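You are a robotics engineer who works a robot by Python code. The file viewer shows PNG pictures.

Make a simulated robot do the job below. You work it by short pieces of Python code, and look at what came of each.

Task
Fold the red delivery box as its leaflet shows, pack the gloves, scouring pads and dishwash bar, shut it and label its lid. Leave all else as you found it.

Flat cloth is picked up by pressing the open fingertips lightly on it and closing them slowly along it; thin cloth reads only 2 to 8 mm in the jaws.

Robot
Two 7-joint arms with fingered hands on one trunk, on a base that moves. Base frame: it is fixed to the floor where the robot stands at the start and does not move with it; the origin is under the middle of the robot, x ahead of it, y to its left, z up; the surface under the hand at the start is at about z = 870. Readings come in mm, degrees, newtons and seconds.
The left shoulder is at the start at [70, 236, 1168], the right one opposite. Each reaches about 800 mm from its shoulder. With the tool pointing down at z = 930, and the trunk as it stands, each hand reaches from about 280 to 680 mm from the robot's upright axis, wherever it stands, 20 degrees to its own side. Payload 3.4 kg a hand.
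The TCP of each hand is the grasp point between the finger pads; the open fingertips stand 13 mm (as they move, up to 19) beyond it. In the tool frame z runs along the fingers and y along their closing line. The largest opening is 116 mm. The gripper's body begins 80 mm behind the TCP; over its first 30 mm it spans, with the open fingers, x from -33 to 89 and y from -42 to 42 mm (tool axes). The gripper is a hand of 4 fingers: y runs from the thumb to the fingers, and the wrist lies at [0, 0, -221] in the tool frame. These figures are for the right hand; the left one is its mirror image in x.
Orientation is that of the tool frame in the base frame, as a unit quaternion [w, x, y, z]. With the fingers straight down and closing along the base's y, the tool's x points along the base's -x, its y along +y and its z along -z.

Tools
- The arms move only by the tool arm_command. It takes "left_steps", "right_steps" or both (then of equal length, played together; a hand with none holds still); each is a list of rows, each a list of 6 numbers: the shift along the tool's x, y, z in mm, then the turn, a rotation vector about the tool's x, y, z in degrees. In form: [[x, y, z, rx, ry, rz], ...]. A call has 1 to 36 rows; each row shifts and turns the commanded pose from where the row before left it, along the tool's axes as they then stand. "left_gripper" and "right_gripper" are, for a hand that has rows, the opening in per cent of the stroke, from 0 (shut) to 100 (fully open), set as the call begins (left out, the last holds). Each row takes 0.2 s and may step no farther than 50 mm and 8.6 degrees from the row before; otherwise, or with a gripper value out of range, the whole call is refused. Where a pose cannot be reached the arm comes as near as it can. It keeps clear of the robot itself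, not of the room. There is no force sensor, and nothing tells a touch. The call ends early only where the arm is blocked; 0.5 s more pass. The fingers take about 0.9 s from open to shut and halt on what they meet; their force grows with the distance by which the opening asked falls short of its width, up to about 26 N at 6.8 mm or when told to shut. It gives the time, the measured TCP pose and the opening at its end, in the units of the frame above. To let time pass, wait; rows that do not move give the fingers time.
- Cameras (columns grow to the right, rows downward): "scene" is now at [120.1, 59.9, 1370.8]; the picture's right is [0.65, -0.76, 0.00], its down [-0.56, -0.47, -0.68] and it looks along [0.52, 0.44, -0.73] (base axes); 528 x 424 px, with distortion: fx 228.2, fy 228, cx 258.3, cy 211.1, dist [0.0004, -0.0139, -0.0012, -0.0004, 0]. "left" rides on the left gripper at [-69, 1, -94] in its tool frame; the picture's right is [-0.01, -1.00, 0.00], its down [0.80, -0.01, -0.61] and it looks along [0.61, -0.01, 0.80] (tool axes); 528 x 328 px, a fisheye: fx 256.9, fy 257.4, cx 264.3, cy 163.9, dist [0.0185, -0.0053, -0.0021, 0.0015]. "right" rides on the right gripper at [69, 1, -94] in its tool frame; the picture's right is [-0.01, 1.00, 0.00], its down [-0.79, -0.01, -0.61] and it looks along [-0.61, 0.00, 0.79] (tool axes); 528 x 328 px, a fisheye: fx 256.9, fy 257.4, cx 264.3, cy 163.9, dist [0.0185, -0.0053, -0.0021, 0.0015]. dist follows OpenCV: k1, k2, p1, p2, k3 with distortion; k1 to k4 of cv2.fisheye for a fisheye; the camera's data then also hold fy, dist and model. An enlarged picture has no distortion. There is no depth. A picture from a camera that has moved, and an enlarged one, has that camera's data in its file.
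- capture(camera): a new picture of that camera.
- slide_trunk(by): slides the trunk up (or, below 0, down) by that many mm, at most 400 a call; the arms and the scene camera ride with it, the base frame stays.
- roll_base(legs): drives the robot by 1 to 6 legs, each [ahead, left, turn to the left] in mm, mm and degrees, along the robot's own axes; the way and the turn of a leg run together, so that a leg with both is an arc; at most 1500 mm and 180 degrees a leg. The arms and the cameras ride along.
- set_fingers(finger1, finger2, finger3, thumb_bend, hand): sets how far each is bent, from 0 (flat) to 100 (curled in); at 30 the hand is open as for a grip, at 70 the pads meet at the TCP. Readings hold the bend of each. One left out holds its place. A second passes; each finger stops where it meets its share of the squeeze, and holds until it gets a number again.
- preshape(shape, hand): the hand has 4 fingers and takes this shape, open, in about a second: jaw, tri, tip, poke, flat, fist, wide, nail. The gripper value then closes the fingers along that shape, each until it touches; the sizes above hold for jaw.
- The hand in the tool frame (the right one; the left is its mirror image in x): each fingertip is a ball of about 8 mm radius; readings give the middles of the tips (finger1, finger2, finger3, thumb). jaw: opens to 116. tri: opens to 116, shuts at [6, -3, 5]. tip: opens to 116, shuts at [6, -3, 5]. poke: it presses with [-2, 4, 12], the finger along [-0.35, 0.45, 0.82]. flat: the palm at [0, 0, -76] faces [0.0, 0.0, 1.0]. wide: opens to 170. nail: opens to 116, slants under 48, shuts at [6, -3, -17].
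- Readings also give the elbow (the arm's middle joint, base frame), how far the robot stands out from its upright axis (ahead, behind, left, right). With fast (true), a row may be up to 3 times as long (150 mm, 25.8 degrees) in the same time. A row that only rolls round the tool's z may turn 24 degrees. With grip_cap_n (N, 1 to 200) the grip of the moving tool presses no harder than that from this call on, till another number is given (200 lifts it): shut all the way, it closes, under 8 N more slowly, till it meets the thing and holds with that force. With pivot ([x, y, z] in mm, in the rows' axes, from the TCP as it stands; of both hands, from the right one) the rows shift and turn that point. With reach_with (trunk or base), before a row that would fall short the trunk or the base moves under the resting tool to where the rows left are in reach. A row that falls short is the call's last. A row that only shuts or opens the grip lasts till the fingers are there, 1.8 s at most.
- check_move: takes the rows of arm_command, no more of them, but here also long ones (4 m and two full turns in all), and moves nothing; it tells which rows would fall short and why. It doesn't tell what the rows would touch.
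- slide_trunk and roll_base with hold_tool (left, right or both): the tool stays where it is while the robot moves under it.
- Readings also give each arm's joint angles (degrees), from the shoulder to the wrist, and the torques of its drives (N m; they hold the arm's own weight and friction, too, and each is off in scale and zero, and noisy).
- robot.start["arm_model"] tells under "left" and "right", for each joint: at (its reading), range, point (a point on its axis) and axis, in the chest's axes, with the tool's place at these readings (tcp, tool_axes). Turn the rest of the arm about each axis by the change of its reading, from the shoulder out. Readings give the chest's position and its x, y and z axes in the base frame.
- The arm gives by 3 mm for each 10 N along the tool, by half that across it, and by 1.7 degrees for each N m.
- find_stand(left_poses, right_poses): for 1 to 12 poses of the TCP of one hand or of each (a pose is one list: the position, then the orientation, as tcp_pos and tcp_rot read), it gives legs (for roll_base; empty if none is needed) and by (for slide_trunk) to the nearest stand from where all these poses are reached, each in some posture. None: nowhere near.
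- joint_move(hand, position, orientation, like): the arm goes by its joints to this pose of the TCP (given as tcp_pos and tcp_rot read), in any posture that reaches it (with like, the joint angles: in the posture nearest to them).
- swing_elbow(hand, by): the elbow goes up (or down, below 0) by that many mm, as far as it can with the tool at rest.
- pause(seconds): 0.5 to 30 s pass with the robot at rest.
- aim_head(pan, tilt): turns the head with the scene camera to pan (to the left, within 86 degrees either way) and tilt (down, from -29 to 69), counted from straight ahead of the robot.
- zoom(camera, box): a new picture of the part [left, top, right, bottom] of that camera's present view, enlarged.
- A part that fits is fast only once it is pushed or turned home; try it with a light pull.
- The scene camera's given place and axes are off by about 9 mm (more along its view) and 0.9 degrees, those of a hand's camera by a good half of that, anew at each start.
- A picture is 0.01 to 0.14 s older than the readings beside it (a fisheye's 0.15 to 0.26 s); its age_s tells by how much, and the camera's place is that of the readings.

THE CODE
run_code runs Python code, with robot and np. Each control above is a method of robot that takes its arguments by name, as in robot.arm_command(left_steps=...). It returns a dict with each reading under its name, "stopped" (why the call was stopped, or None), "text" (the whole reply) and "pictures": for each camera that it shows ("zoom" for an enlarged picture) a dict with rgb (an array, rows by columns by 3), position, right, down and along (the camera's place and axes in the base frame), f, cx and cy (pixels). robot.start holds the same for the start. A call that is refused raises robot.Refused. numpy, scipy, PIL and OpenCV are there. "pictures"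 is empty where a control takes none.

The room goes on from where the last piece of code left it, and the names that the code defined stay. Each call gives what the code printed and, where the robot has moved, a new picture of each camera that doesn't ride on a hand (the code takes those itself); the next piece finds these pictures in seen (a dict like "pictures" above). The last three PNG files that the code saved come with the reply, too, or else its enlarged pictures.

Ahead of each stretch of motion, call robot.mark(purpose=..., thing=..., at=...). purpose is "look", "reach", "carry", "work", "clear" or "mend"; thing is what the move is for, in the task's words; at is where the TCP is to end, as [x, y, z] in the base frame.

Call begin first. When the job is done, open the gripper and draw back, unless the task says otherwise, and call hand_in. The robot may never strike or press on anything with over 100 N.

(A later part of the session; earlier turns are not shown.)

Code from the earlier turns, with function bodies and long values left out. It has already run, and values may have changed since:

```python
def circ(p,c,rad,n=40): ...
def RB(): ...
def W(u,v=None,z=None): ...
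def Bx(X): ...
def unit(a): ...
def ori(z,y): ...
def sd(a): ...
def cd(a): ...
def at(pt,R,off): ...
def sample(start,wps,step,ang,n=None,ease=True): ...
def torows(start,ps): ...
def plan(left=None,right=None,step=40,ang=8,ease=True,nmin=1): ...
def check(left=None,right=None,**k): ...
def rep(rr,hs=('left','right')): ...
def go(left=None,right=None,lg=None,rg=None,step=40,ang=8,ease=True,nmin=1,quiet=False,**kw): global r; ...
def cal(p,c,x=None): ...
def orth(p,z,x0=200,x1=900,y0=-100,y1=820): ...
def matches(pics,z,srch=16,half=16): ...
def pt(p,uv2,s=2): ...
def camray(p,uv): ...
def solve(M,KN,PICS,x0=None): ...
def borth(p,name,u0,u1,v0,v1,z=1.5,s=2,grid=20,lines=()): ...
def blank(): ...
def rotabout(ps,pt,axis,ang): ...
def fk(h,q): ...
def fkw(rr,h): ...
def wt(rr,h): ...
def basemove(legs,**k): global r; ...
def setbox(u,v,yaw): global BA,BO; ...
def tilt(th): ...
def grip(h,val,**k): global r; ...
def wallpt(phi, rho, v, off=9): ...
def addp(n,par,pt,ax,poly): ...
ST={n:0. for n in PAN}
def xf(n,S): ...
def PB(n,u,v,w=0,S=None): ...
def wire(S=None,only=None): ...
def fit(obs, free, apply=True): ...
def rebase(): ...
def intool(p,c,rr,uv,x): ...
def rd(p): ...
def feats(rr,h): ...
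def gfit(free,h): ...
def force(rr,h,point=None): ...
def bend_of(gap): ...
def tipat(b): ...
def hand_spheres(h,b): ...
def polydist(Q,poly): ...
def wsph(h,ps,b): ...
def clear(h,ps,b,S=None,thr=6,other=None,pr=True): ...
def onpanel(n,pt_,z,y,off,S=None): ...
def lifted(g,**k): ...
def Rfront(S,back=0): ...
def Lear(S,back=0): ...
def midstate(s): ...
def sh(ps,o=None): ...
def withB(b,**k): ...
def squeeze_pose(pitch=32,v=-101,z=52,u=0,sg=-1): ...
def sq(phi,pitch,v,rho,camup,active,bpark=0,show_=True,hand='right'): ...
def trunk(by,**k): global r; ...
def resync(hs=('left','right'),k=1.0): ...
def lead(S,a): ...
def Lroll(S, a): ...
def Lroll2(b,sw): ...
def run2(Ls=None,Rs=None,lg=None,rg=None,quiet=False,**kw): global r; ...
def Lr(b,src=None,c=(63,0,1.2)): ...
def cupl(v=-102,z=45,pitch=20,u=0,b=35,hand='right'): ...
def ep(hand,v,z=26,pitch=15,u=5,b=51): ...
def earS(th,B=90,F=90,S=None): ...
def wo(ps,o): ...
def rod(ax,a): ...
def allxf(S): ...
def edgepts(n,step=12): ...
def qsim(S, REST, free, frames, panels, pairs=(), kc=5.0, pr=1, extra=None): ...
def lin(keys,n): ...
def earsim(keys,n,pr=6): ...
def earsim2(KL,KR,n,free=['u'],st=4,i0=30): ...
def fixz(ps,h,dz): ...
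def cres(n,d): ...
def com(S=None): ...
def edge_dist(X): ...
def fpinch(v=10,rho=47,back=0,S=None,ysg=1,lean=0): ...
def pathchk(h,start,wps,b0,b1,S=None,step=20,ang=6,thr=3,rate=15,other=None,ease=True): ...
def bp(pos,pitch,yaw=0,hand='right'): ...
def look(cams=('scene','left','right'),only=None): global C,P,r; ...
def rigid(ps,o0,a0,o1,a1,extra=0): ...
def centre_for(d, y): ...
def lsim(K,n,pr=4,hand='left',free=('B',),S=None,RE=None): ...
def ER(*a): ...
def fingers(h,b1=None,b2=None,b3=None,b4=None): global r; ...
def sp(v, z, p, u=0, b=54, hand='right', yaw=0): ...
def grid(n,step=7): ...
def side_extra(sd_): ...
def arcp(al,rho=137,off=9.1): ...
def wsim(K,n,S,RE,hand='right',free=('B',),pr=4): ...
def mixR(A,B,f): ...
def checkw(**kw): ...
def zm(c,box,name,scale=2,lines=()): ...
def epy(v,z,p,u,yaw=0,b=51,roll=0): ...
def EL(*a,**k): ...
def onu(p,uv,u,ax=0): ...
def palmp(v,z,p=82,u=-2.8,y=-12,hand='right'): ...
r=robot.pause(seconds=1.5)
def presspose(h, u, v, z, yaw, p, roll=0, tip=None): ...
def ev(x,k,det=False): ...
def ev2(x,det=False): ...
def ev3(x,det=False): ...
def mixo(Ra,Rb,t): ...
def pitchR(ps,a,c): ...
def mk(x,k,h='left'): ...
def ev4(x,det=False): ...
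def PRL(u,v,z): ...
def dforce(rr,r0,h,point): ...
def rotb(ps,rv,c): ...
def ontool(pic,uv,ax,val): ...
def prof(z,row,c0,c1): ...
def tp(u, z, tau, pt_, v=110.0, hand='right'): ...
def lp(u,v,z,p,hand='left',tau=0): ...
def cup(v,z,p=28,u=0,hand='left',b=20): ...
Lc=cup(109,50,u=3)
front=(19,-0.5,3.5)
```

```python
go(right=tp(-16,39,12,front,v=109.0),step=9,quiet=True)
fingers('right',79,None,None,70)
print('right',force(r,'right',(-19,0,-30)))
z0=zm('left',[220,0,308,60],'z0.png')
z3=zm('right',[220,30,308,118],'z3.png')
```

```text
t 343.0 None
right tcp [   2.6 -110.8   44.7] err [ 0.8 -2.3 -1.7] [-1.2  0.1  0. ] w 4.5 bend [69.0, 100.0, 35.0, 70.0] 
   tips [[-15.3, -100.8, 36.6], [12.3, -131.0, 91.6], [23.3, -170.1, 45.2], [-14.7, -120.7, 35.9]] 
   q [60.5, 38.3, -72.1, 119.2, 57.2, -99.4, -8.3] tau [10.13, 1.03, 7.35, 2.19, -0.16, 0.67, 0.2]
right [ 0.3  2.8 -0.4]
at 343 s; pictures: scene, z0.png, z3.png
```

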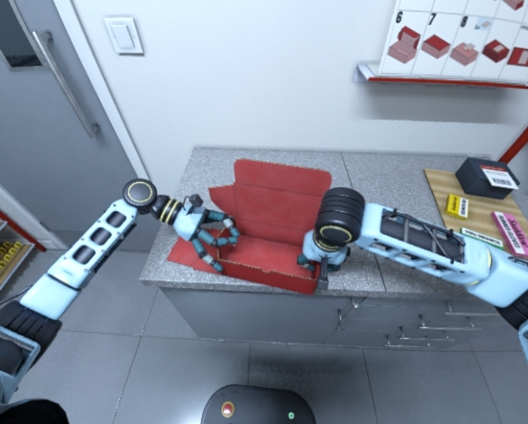

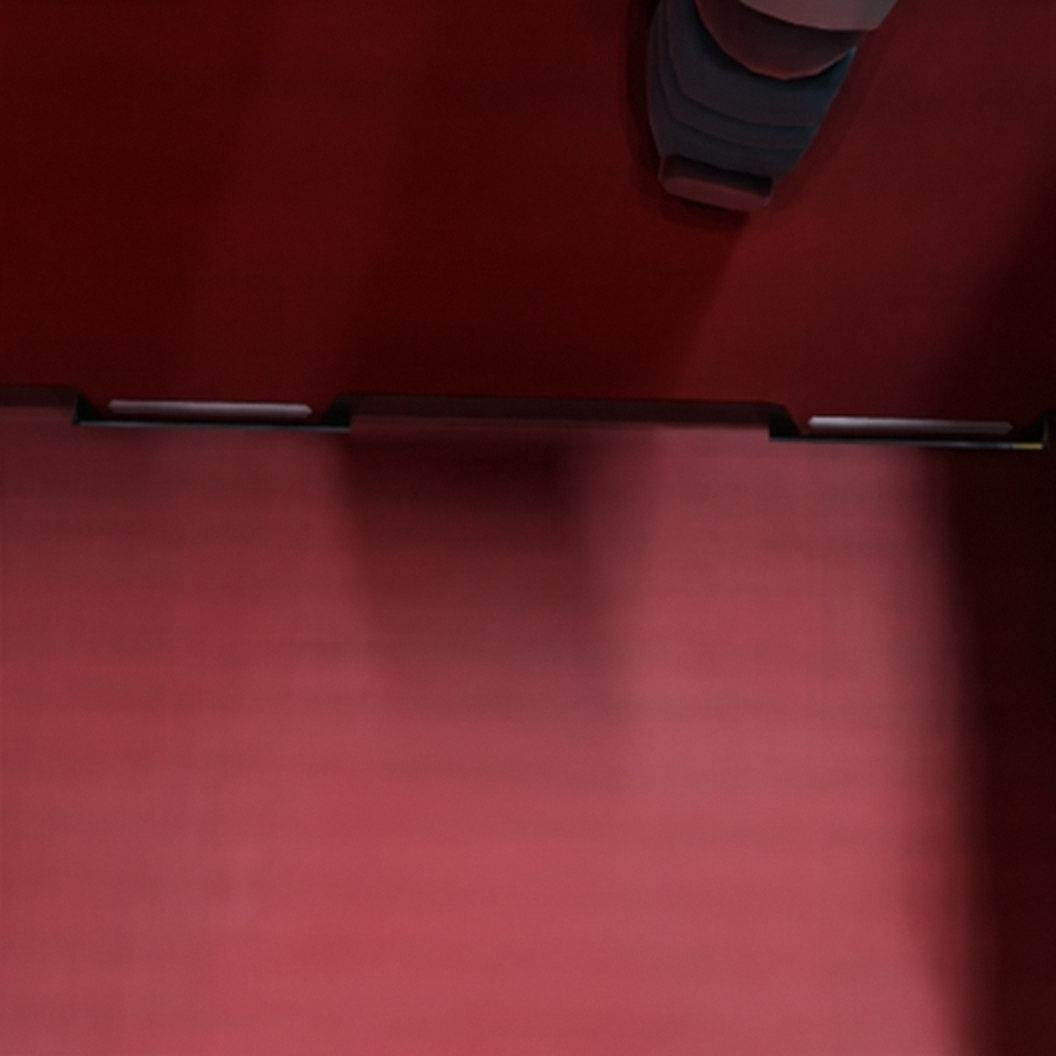

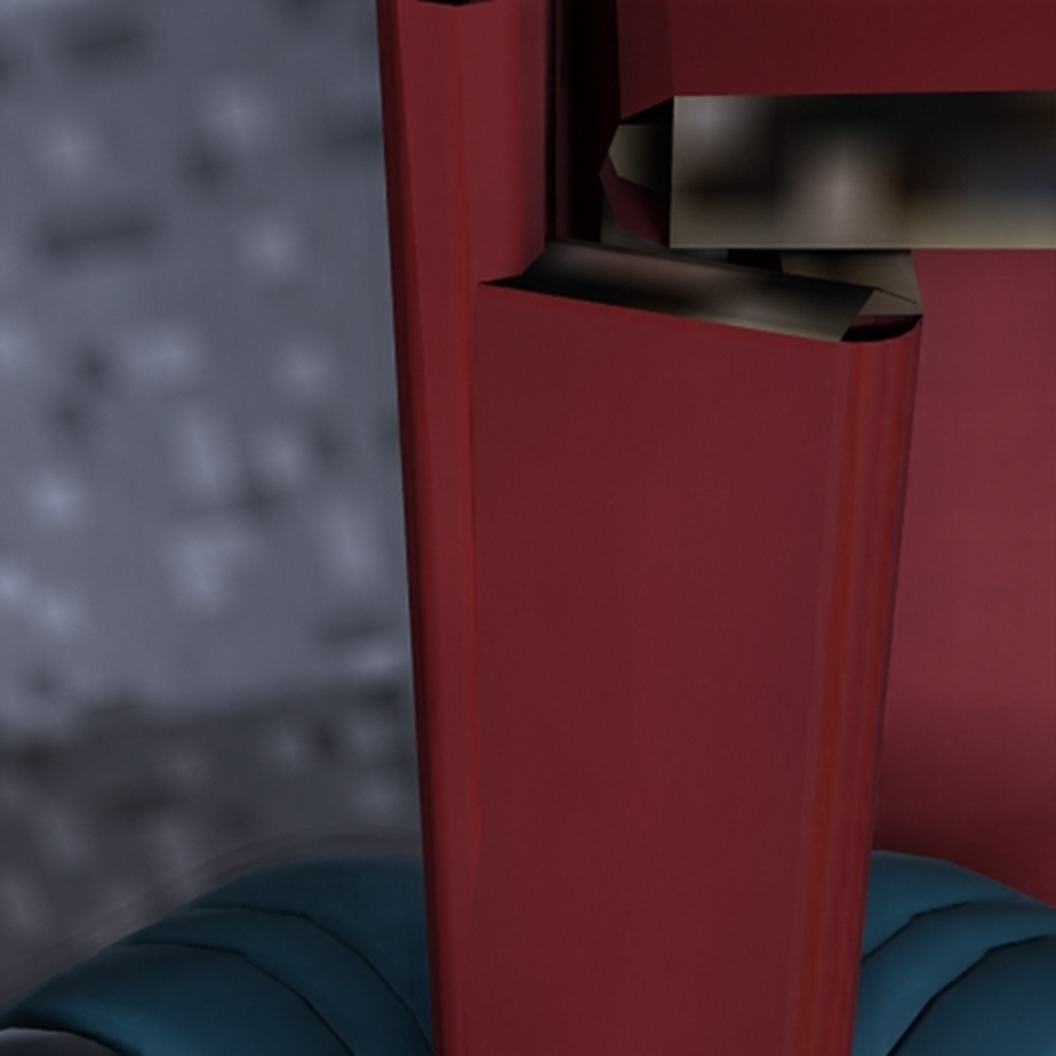

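```python
go(right=tp(-16,16,12,front,v=109.5),step=5)
print('right',force(r,'right',(-19,0,-30)))
z0=zm('left',[220,0,308,60],'z0.png')
z3=zm('right',[220,30,308,118],'z3.png')
look(('right',),only=())
print([l for l in r['text'].split('\n') if not l.startswith(('left_','right_'))])
```

```text
t 344.8 rows 6
right tcp [   2.1 -108.2   40.4] err [ 0.3  0.8 17. ] [-0.9 -0.2  0.3] w 5.0 bend [71.0, 100.0, 35.0, 69.0] 
   tips [[-16.4, -100.9, 34.3], [10.5, -129.2, 92.8], [23.0, -167.4, 40.7], [-15.4, -120.1, 31.0]] 
   q [59.9, 38.0, -72.4, 118.2, 56.2, -98.3, -8.8] tau [-8.07, 4.7, -8.26, -2.92, 2.73, -0.34, 0.26]
right [ -2.   -0.5 -46.8]
['clock: 344.8', "right joints allow a turn about the tool's z of: [200.0, -170.0]", 'trunk travel left (down, up): [-705.0, 235.0]', 'robot x, y, heading: [-112.8, 397.1, 5.9]', 'stands out: [533.0, 263.0, 468.0, 448.0]', 'chest position: [-115.7, 400.7, 1199.6]', 'chest axes: [[0.995, 0.0997, 0.001], [-0.0997, 0.995, -0.0019], [-0.0012, 0.0018, 1.0]]', 'head pan, tilt: [5.0, 47.9]']
at 345 s; pictures: scene, z0.png, z3.png, right.png
```

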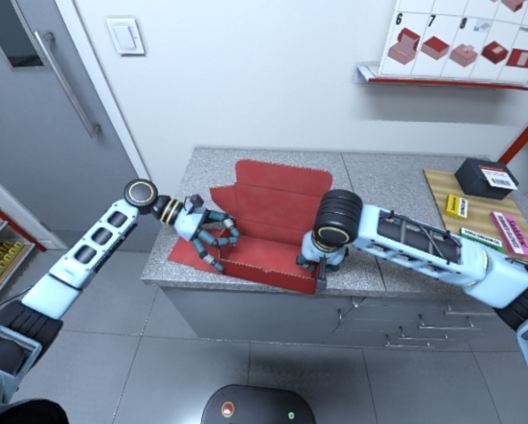

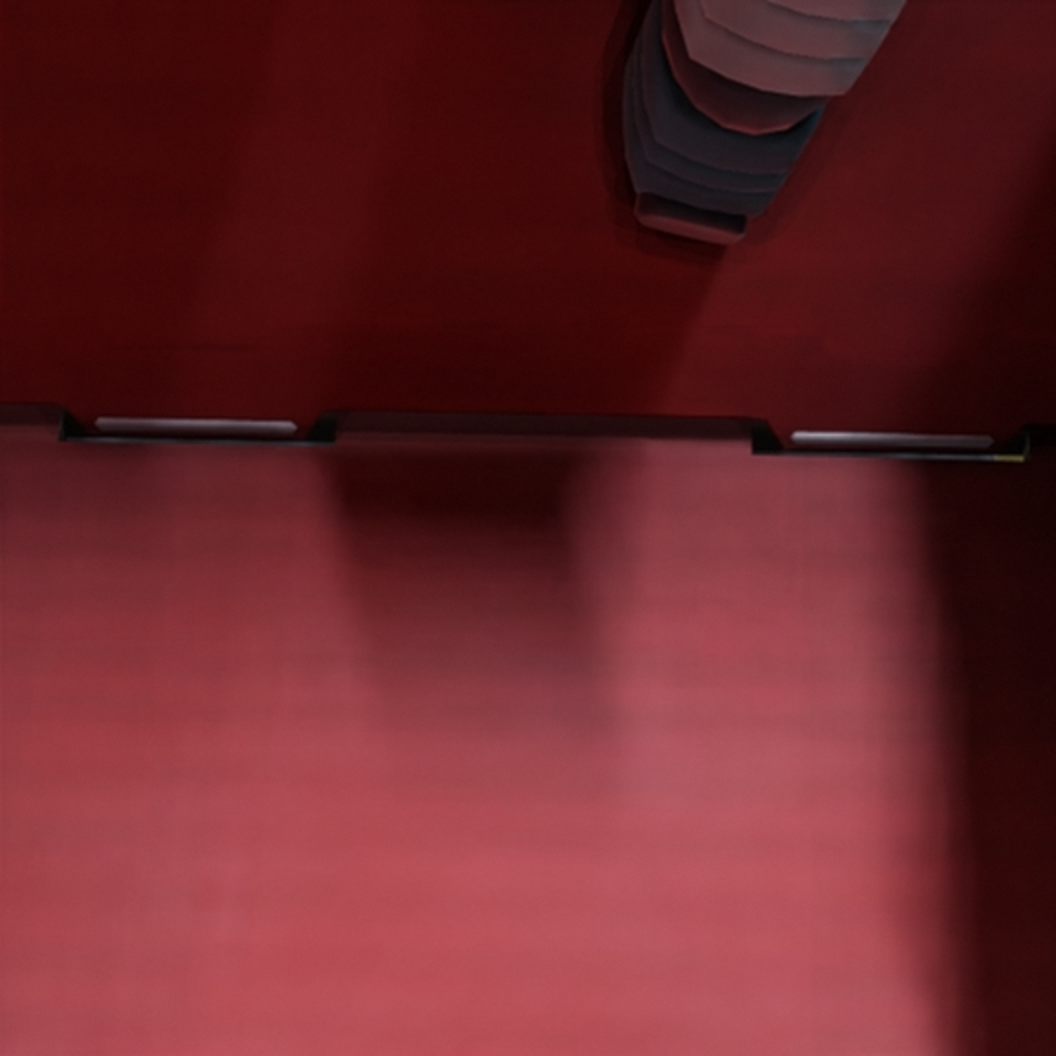

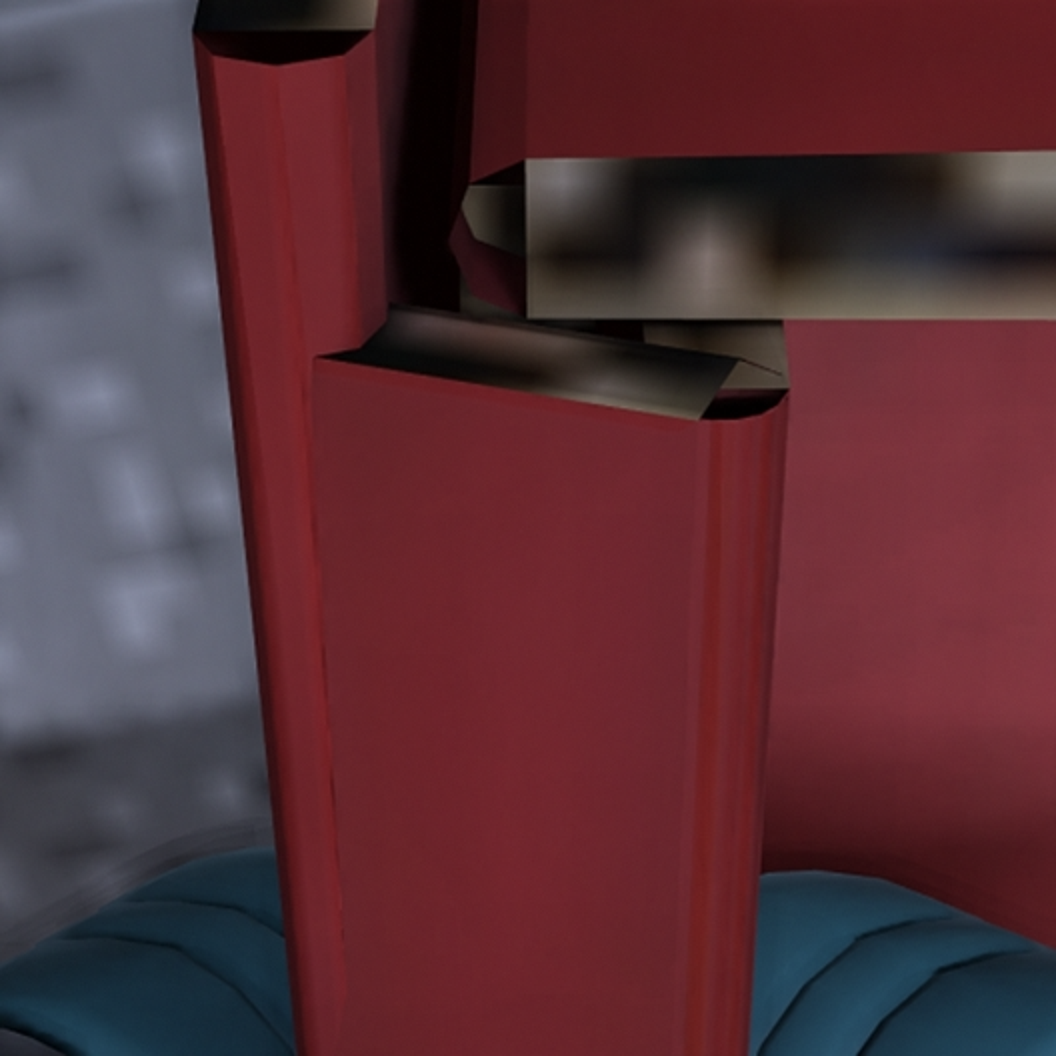

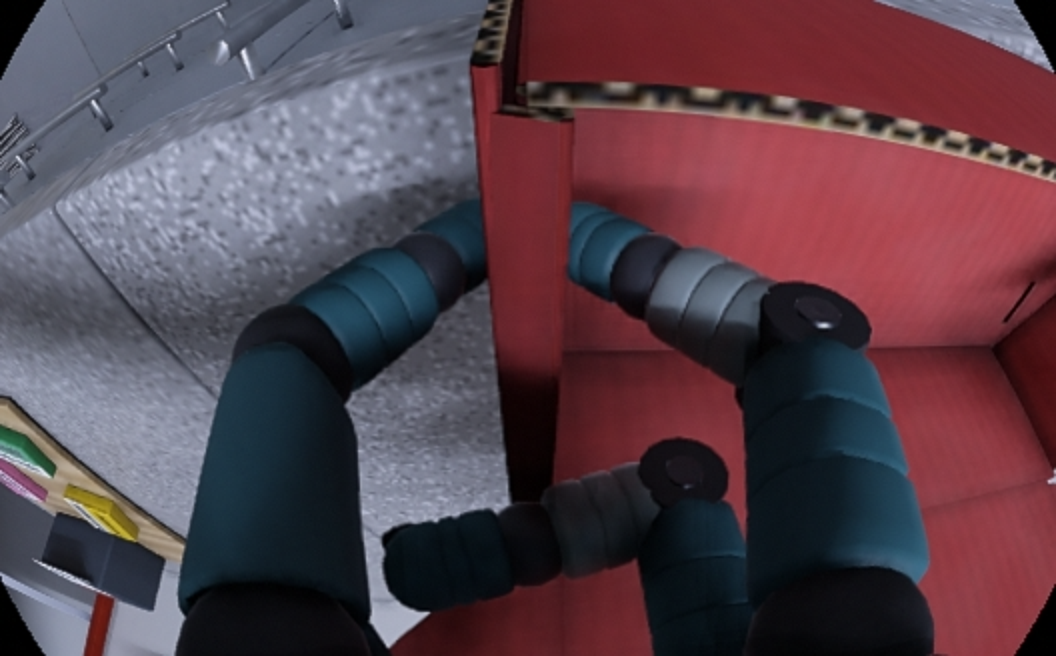

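```python
fingers('right',65,None,None,69)
print('right',force(r,'right',(-19,0,-30)))
z0=zm('left',[220,0,308,60],'z0.png')
z3=zm('right',[220,30,308,118],'z3.png')
print([l for l in r['text'].split('\n') if not l.startswith(('left_','right_'))])
```

```text
t 345.8 None
right tcp [   2.5 -110.9   40.1] err [ 0.7 -1.9 16.7] [-2.  -0.9  0.9] w 11.2 bend [65.0, 100.0, 35.0, 68.0] 
   tips [[-16.0, -94.7, 33.9], [10.5, -130.7, 91.3], [24.0, -169.9, 41.7], [-13.7, -121.2, 32.3]] 
   q [60.2, 37.9, -73.0, 118.4, 55.4, -99.0, -9.1] tau [-8.5, 2.68, -7.91, -2.76, 3.63, 0.73, 0.65]
right [ -4.1   4.  -48.2]
['clock: 345.8', 'trunk travel left (down, up): [-705.0, 235.0]', 'robot x, y, heading: [-112.9, 397.1, 5.9]', 'stands out: [533.0, 263.0, 468.0, 448.0]', 'chest position: [-114.3, 400.1, 1199.0]', 'chest axes: [[0.995, 0.0996, 0.0012], [-0.0996, 0.995, -0.0013], [-0.0014, 0.0012, 1.0]]', 'head pan, tilt: [5.0, 47.9]']
at 346 s; pictures: scene, z0.png, z3.png
```

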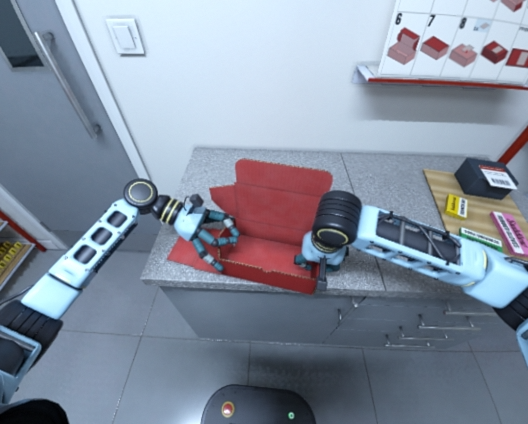

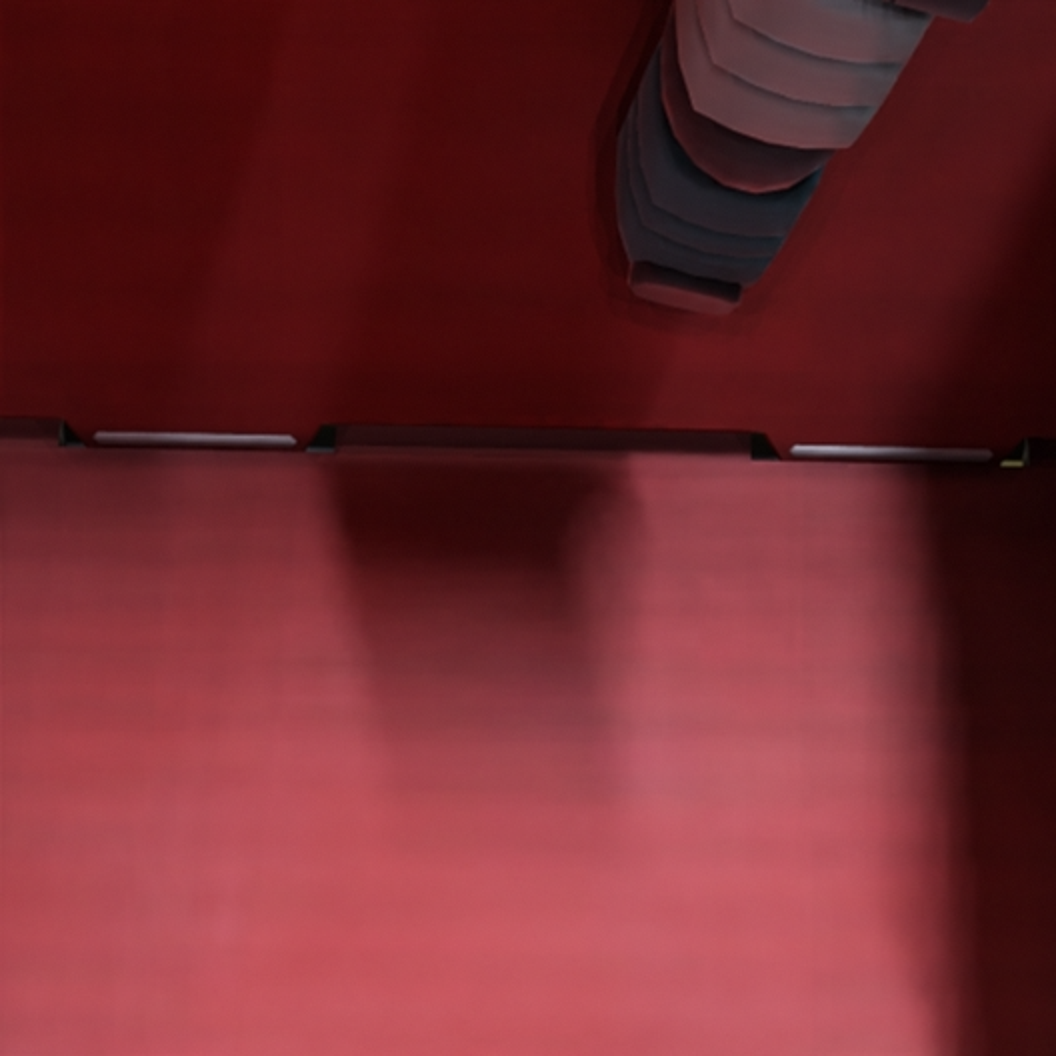

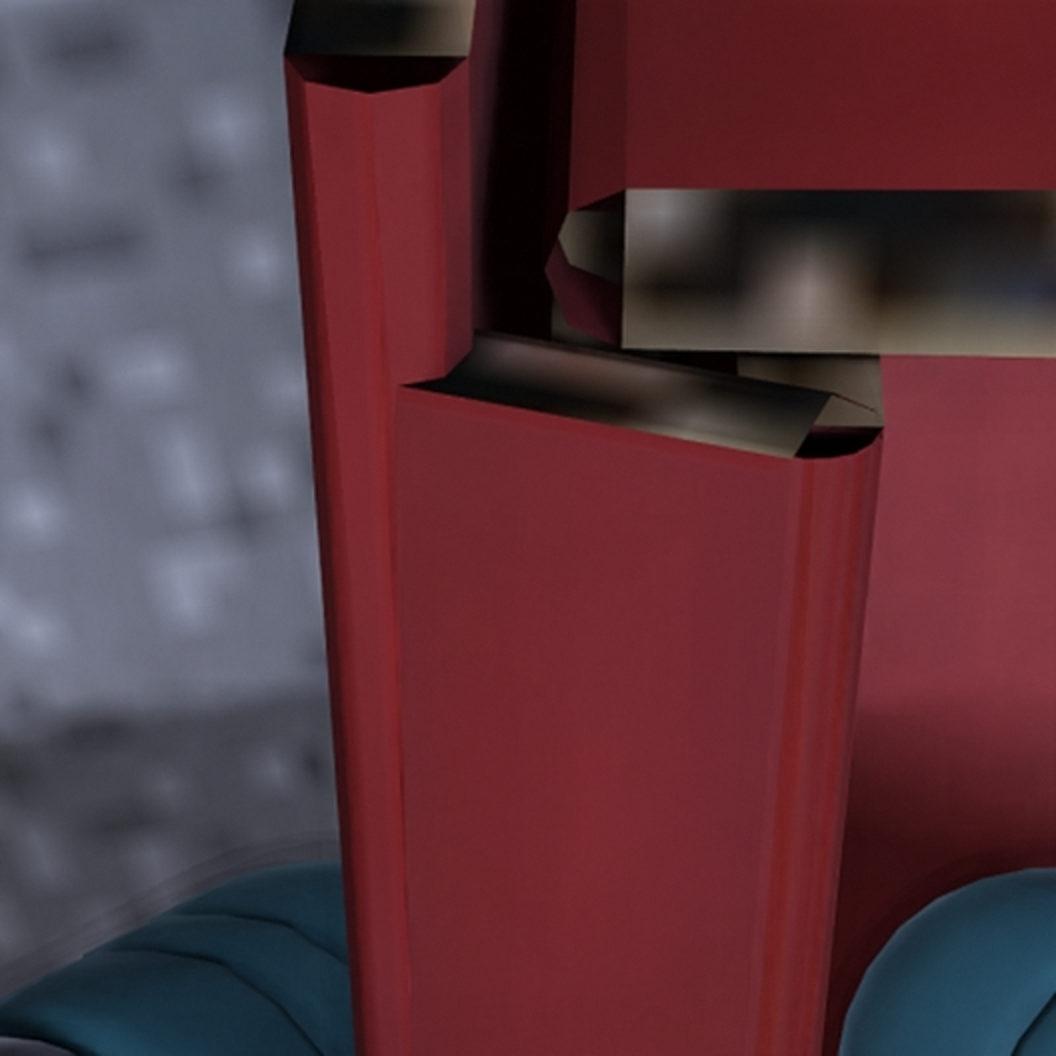

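```python
a,b=onu(z3,(400,386),-60,0),onu(z3,(793,457),-60,0); print(a,b,np.degrees(np.arctan2(b[2]-a[2],b[1]-a[1])))
rep(r,['left'])
go(right=tp(-16,40,12,front,v=109.5),step=9,quiet=True)
fingers('left',None,21,22,None)
rep(r,['right'])
z0=zm('left',[220,0,308,60],'z0.png')
z3=zm('right',[220,10,308,98],'z3.png')
zs=zm('scene',[205,135,365,295],'zs.png',lines=wire(dict(ST,F=90,B=90),only=['F','B','lid','tuck']))
```

```text
[ -60.         -112.13023535   71.45421359] [ -60.         -105.4439407    73.73107215] 18.805054301808354
left tcp [ -2.9 100.3  68.2] err [-5.9 -0.7  1. ] [ 0.  -0.4  0.9] w 1.4 bend [70.0, 24.0, 27.0, 70.0] 
   tips [[4.7, 87.7, 83.4], [69.4, 109.1, 51.5], [-72.2, 104.7, 50.0], [-10.8, 87.8, 82.6]] 
   q [25.8, 37.3, -26.4, 92.8, 103.2, -81.9, 16.3] tau [6.8, 4.71, 3.07, 4.95, 0.33, -0.28, 0.03]
t 348.6 None
left tcp [ -1.  103.4  67.1] err [-4.   2.4 -0.1] [ 0.1 -0.3  0.8] w 1.4 bend [70.0, 23.0, 25.0, 70.0] 
   tips [[6.5, 90.8, 82.2], [71.2, 111.5, 49.6], [-71.8, 110.5, 48.7], [-9.0, 90.9, 81.5]] 
   q [25.4, 37.7, -26.0, 93.6, 103.3, -81.6, 16.5] tau [7.25, 3.36, 2.7, 5.12, 0.67, 0.07, 0.05]
right tcp [   0.7 -110.4   45.2] err [-1.1 -1.4 -2.2] [-1.2  0.3  0.1] w 12.2 bend [63.0, 100.0, 35.0, 69.0] 
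   tips [[-17.8, -91.6, 40.8], [11.4, -130.8, 92.0], [21.4, -169.7, 45.6], [-17.4, -118.7, 38.0]] 
   q [60.2, 38.4, -71.8, 119.4, 57.2, -99.6, -8.3] tau [9.7, 1.02, 7.45, 1.49, -0.1, 0.7, 0.18]
at 349 s; pictures: scene, z0.png, z3.png, zs.png
```

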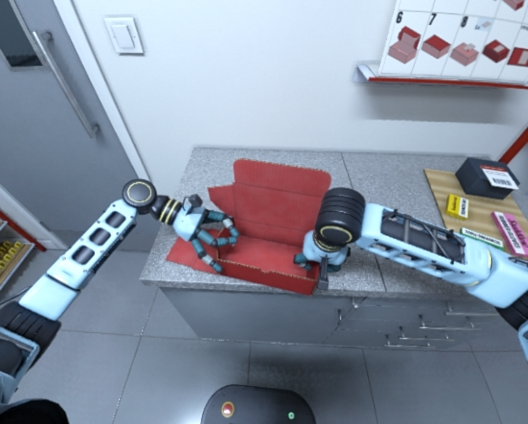

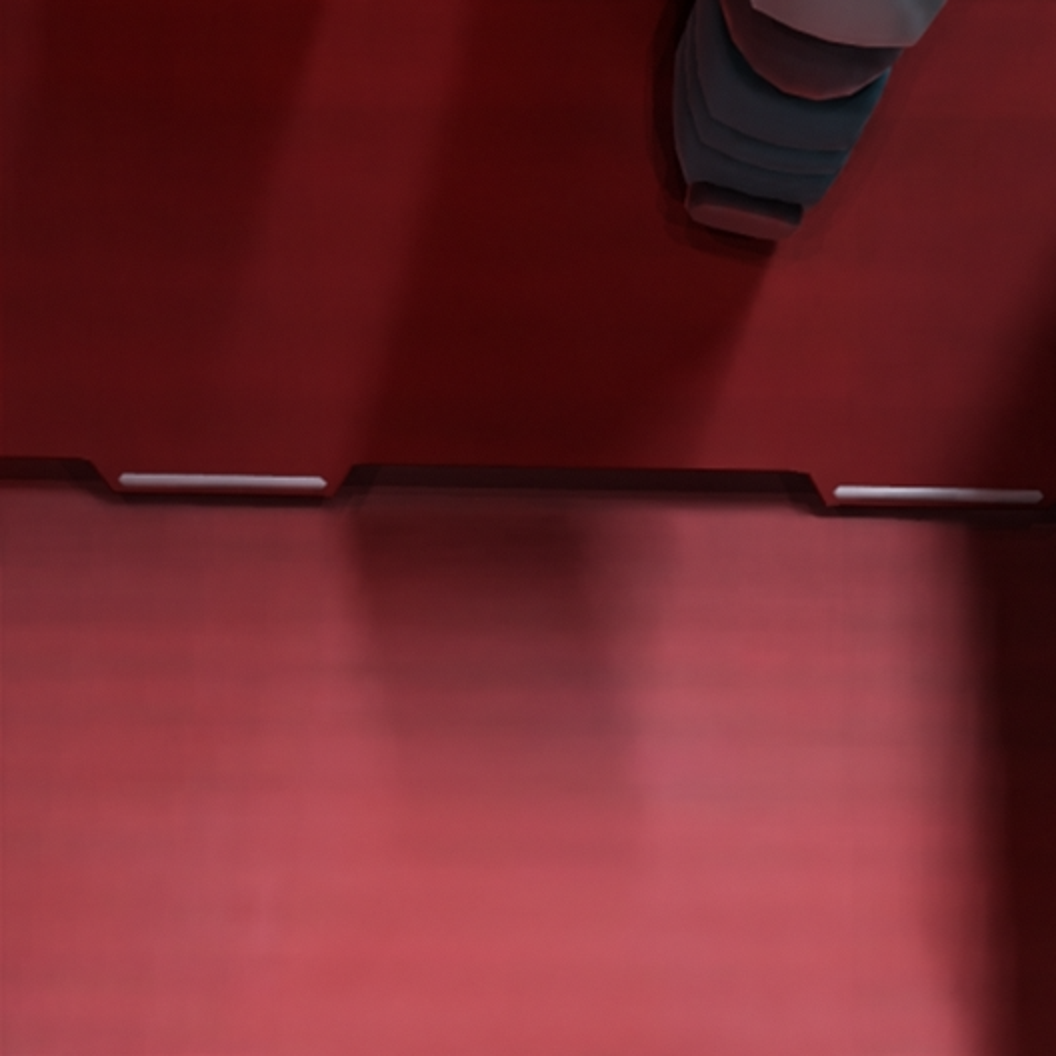

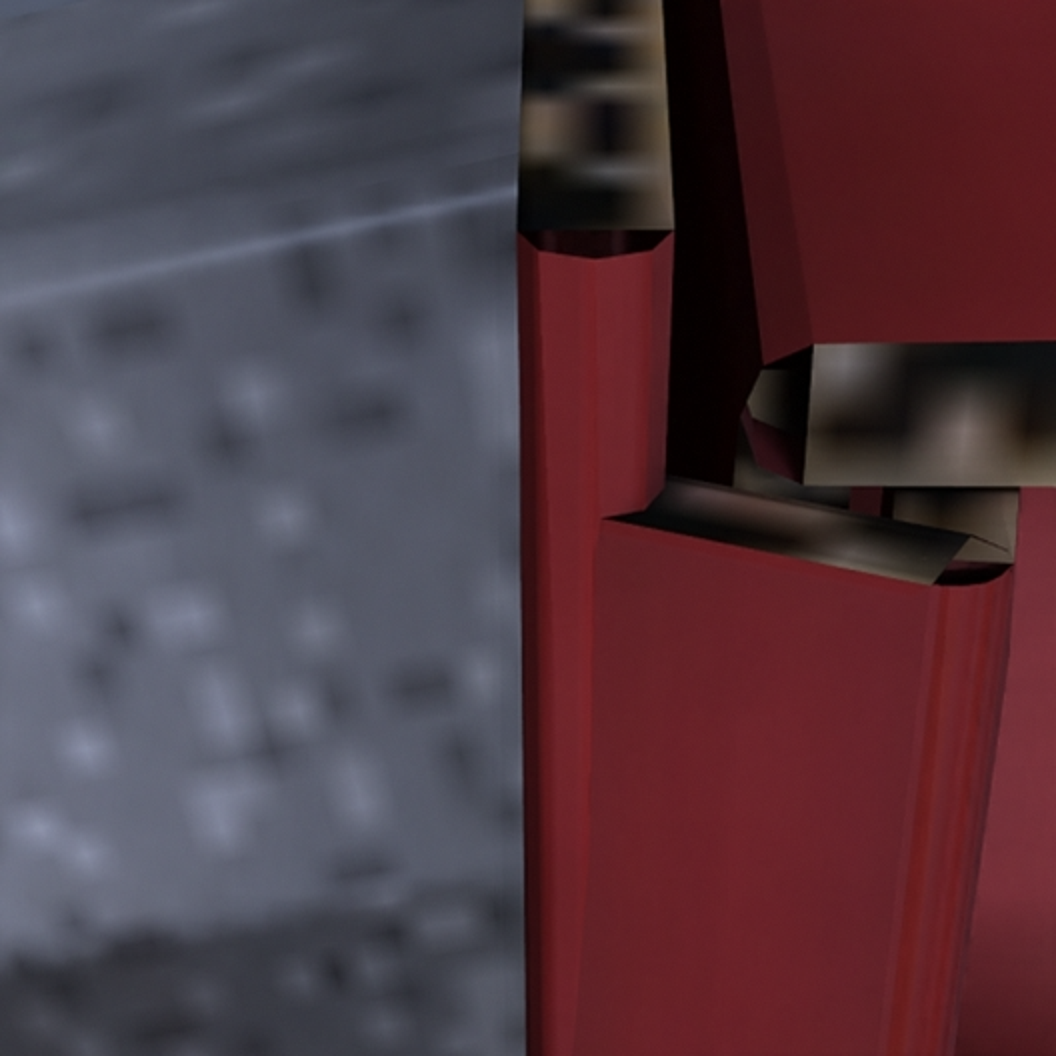

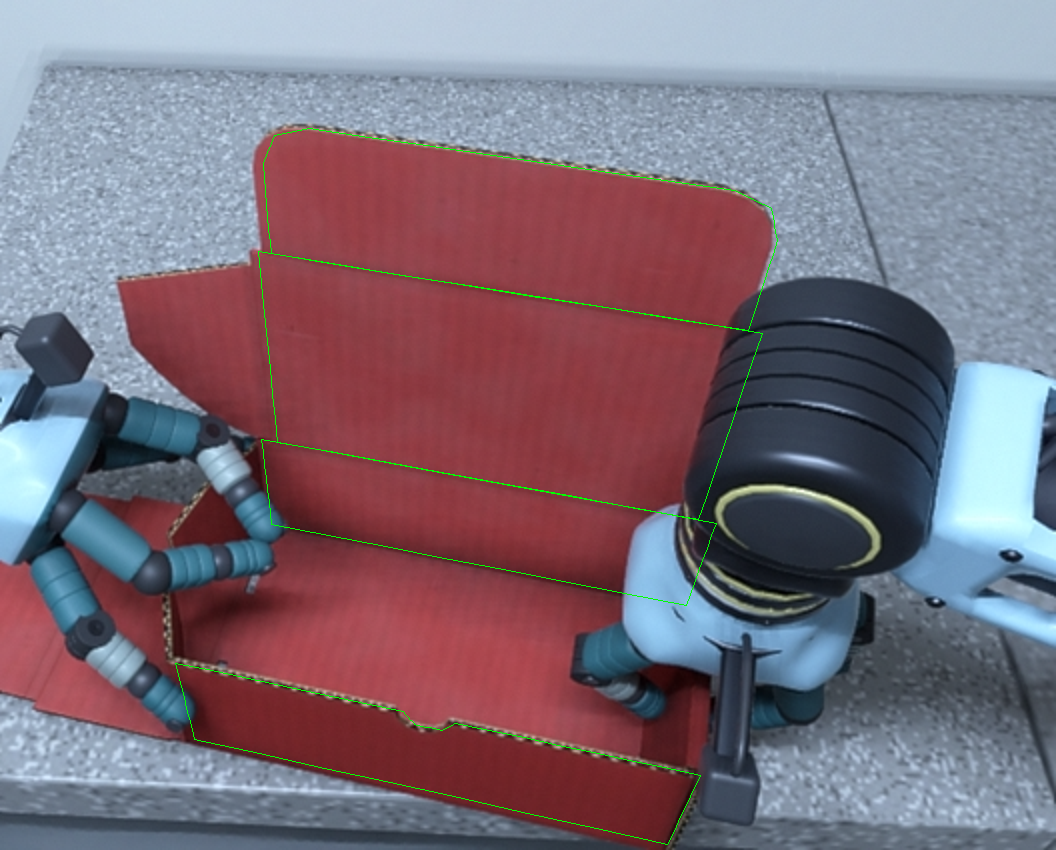

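```python
fingers('left',None,19,19,None)
z3=zm('right',[230,10,318,98],'z3.png')
zs=zm('scene',[205,135,365,295],'zs.png',lines=wire(dict(ST,F=90,B=90),only=['F','B','lid','tuck']))
```

```text
t 350.1 None
left tcp [ -0.3 103.3  67.2] err [-3.3  2.3 -0. ] [ 0.1 -0.3  0.8] w 1.4 bend [70.0, 19.0, 19.0, 70.0] 
   tips [[7.2, 90.7, 82.3], [75.8, 113.4, 50.2], [-75.9, 111.2, 50.1], [-8.3, 90.8, 81.6]] 
   q [25.5, 37.6, -26.2, 93.3, 103.3, -81.7, 16.4] tau [6.87, 4.22, 3.45, 5.44, 0.68, 0.06, 0.06]
at 350 s; pictures: scene, z3.png, zs.png
```

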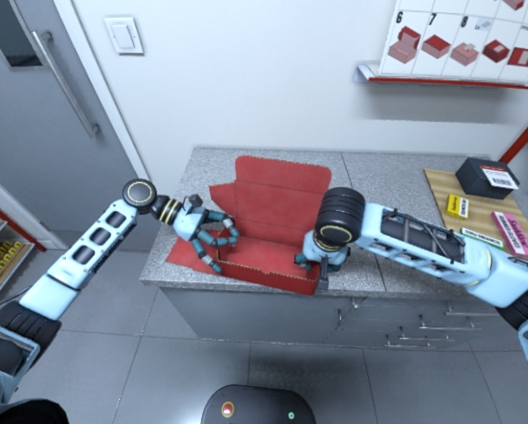

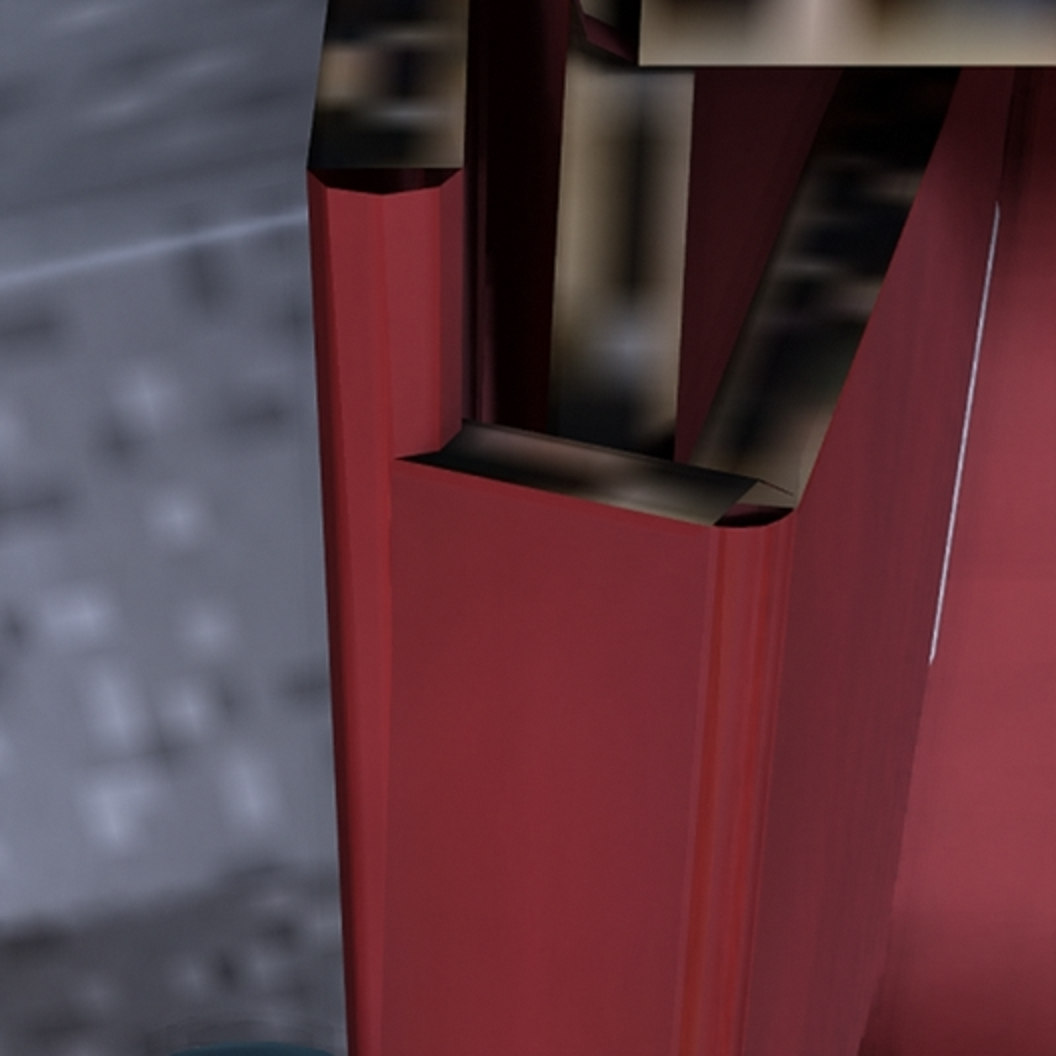

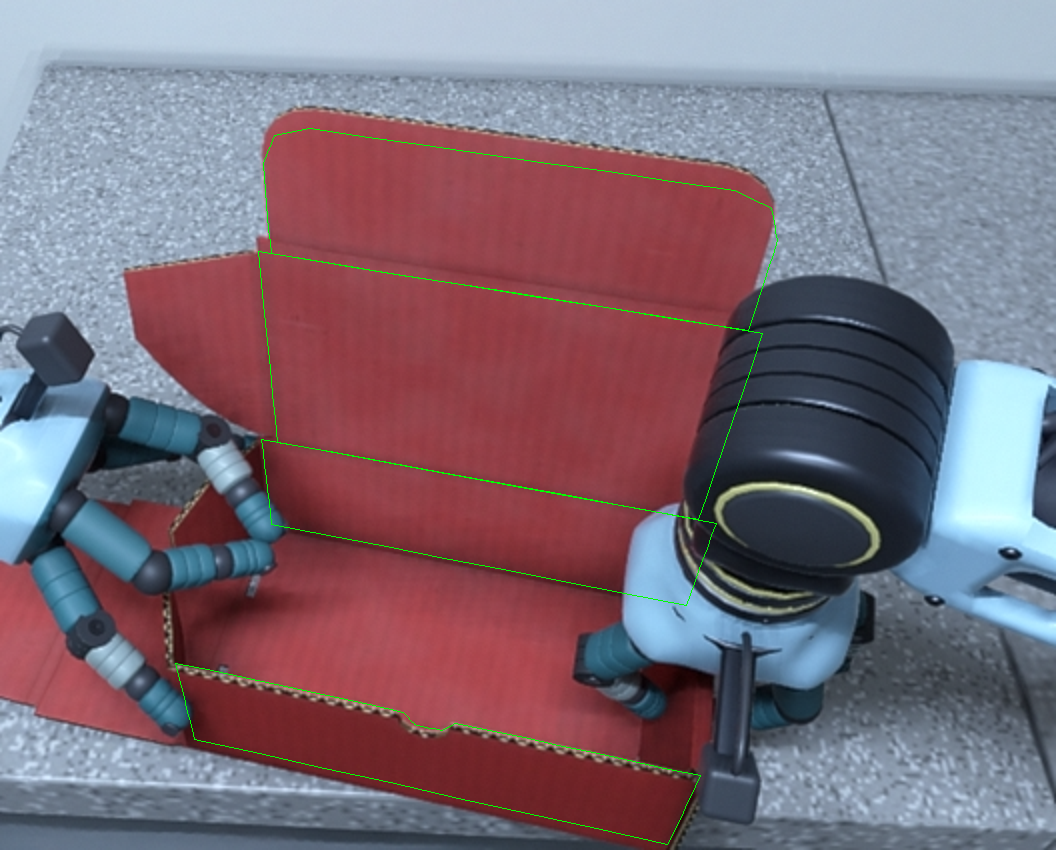

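```python
fingers('right',77,None,None,69)
if r['right_width']>6.5: fingers('right',77,None,None,69)
z1=zm('left',[220,0,308,60],'z1.png')
go(right=tp(-17,22,12,front,v=109.5),step=5)
print('right',force(r,'right',(-19,0,-30)))
z0=zm('left',[220,0,308,60],'z0.png')
z3=zm('right',[220,10,308,98],'z3.png')
print([l for l in r['text'].split('\n') if not l.startswith(('left_','right_'))])
```

```text
t 351.8 None
right tcp [   0.8 -110.5   45. ] err [-1.  -1.5 -2.4] [-1.2  0.5  0.1] w 8.9 bend [68.0, 100.0, 35.0, 69.0] 
   tips [[-17.7, -97.9, 39.2], [11.5, -129.1, 90.8], [21.6, -169.8, 45.4], [-17.5, -122.2, 37.0]] 
   q [60.2, 38.3, -71.8, 119.3, 57.3, -99.6, -8.3] tau [9.71, 1.4, 7.3, 1.77, -0.18, 0.49, 0.18]
t 352.8 None
right tcp [   1.  -110.6   45.1] err [-0.8 -1.6 -2.3] [-1.3  0.4  0. ] w 5.3 bend [69.0, 100.0, 35.0, 70.0] 
   tips [[-16.6, -100.8, 39.6], [11.2, -136.5, 91.5], [21.6, -169.9, 45.6], [-15.4, -120.6, 36.0]] 
   q [60.3, 38.3, -71.8, 119.3, 57.2, -99.7, -8.3] tau [10.22, 1.04, 7.04, 1.86, -0.08, 0.56, 0.17]
t 354.4 rows 5
right tcp [   2.7 -108.2   39.9] err [ 1.9  0.8 10.5] [-1.  -0.2 -0.1] w 6.4 bend [71.0, 100.0, 35.0, 69.0] 
   tips [[-15.2, -101.6, 35.8], [11.3, -129.4, 92.4], [23.2, -167.5, 40.2], [-13.9, -121.5, 30.0]] 
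   q [59.6, 38.1, -72.2, 118.6, 56.1, -98.5, -8.5] tau [-1.93, 3.29, -3.22, -1.74, 1.99, -0.27, 0.14]
right [ -2.2  -0.5 -31.8]
['clock: 354.4', "right joints allow a turn about the tool's z of: [200.0, -170.0]", 'trunk travel left (down, up): [-705.0, 235.0]', 'robot x, y, heading: [-112.8, 397.1, 5.9]', 'stands out: [537.0, 263.0, 468.0, 449.0]', 'chest position: [-112.6, 401.5, 1198.5]', 'chest axes: [[0.995, 0.0998, -0.0002], [-0.0998, 0.995, -0.0018], [0.0, 0.0018, 1.0]]', 'head pan, tilt: [5.0, 47.9]']
at 354 s; pictures: scene, z1.png, z0.png, z3.png
```

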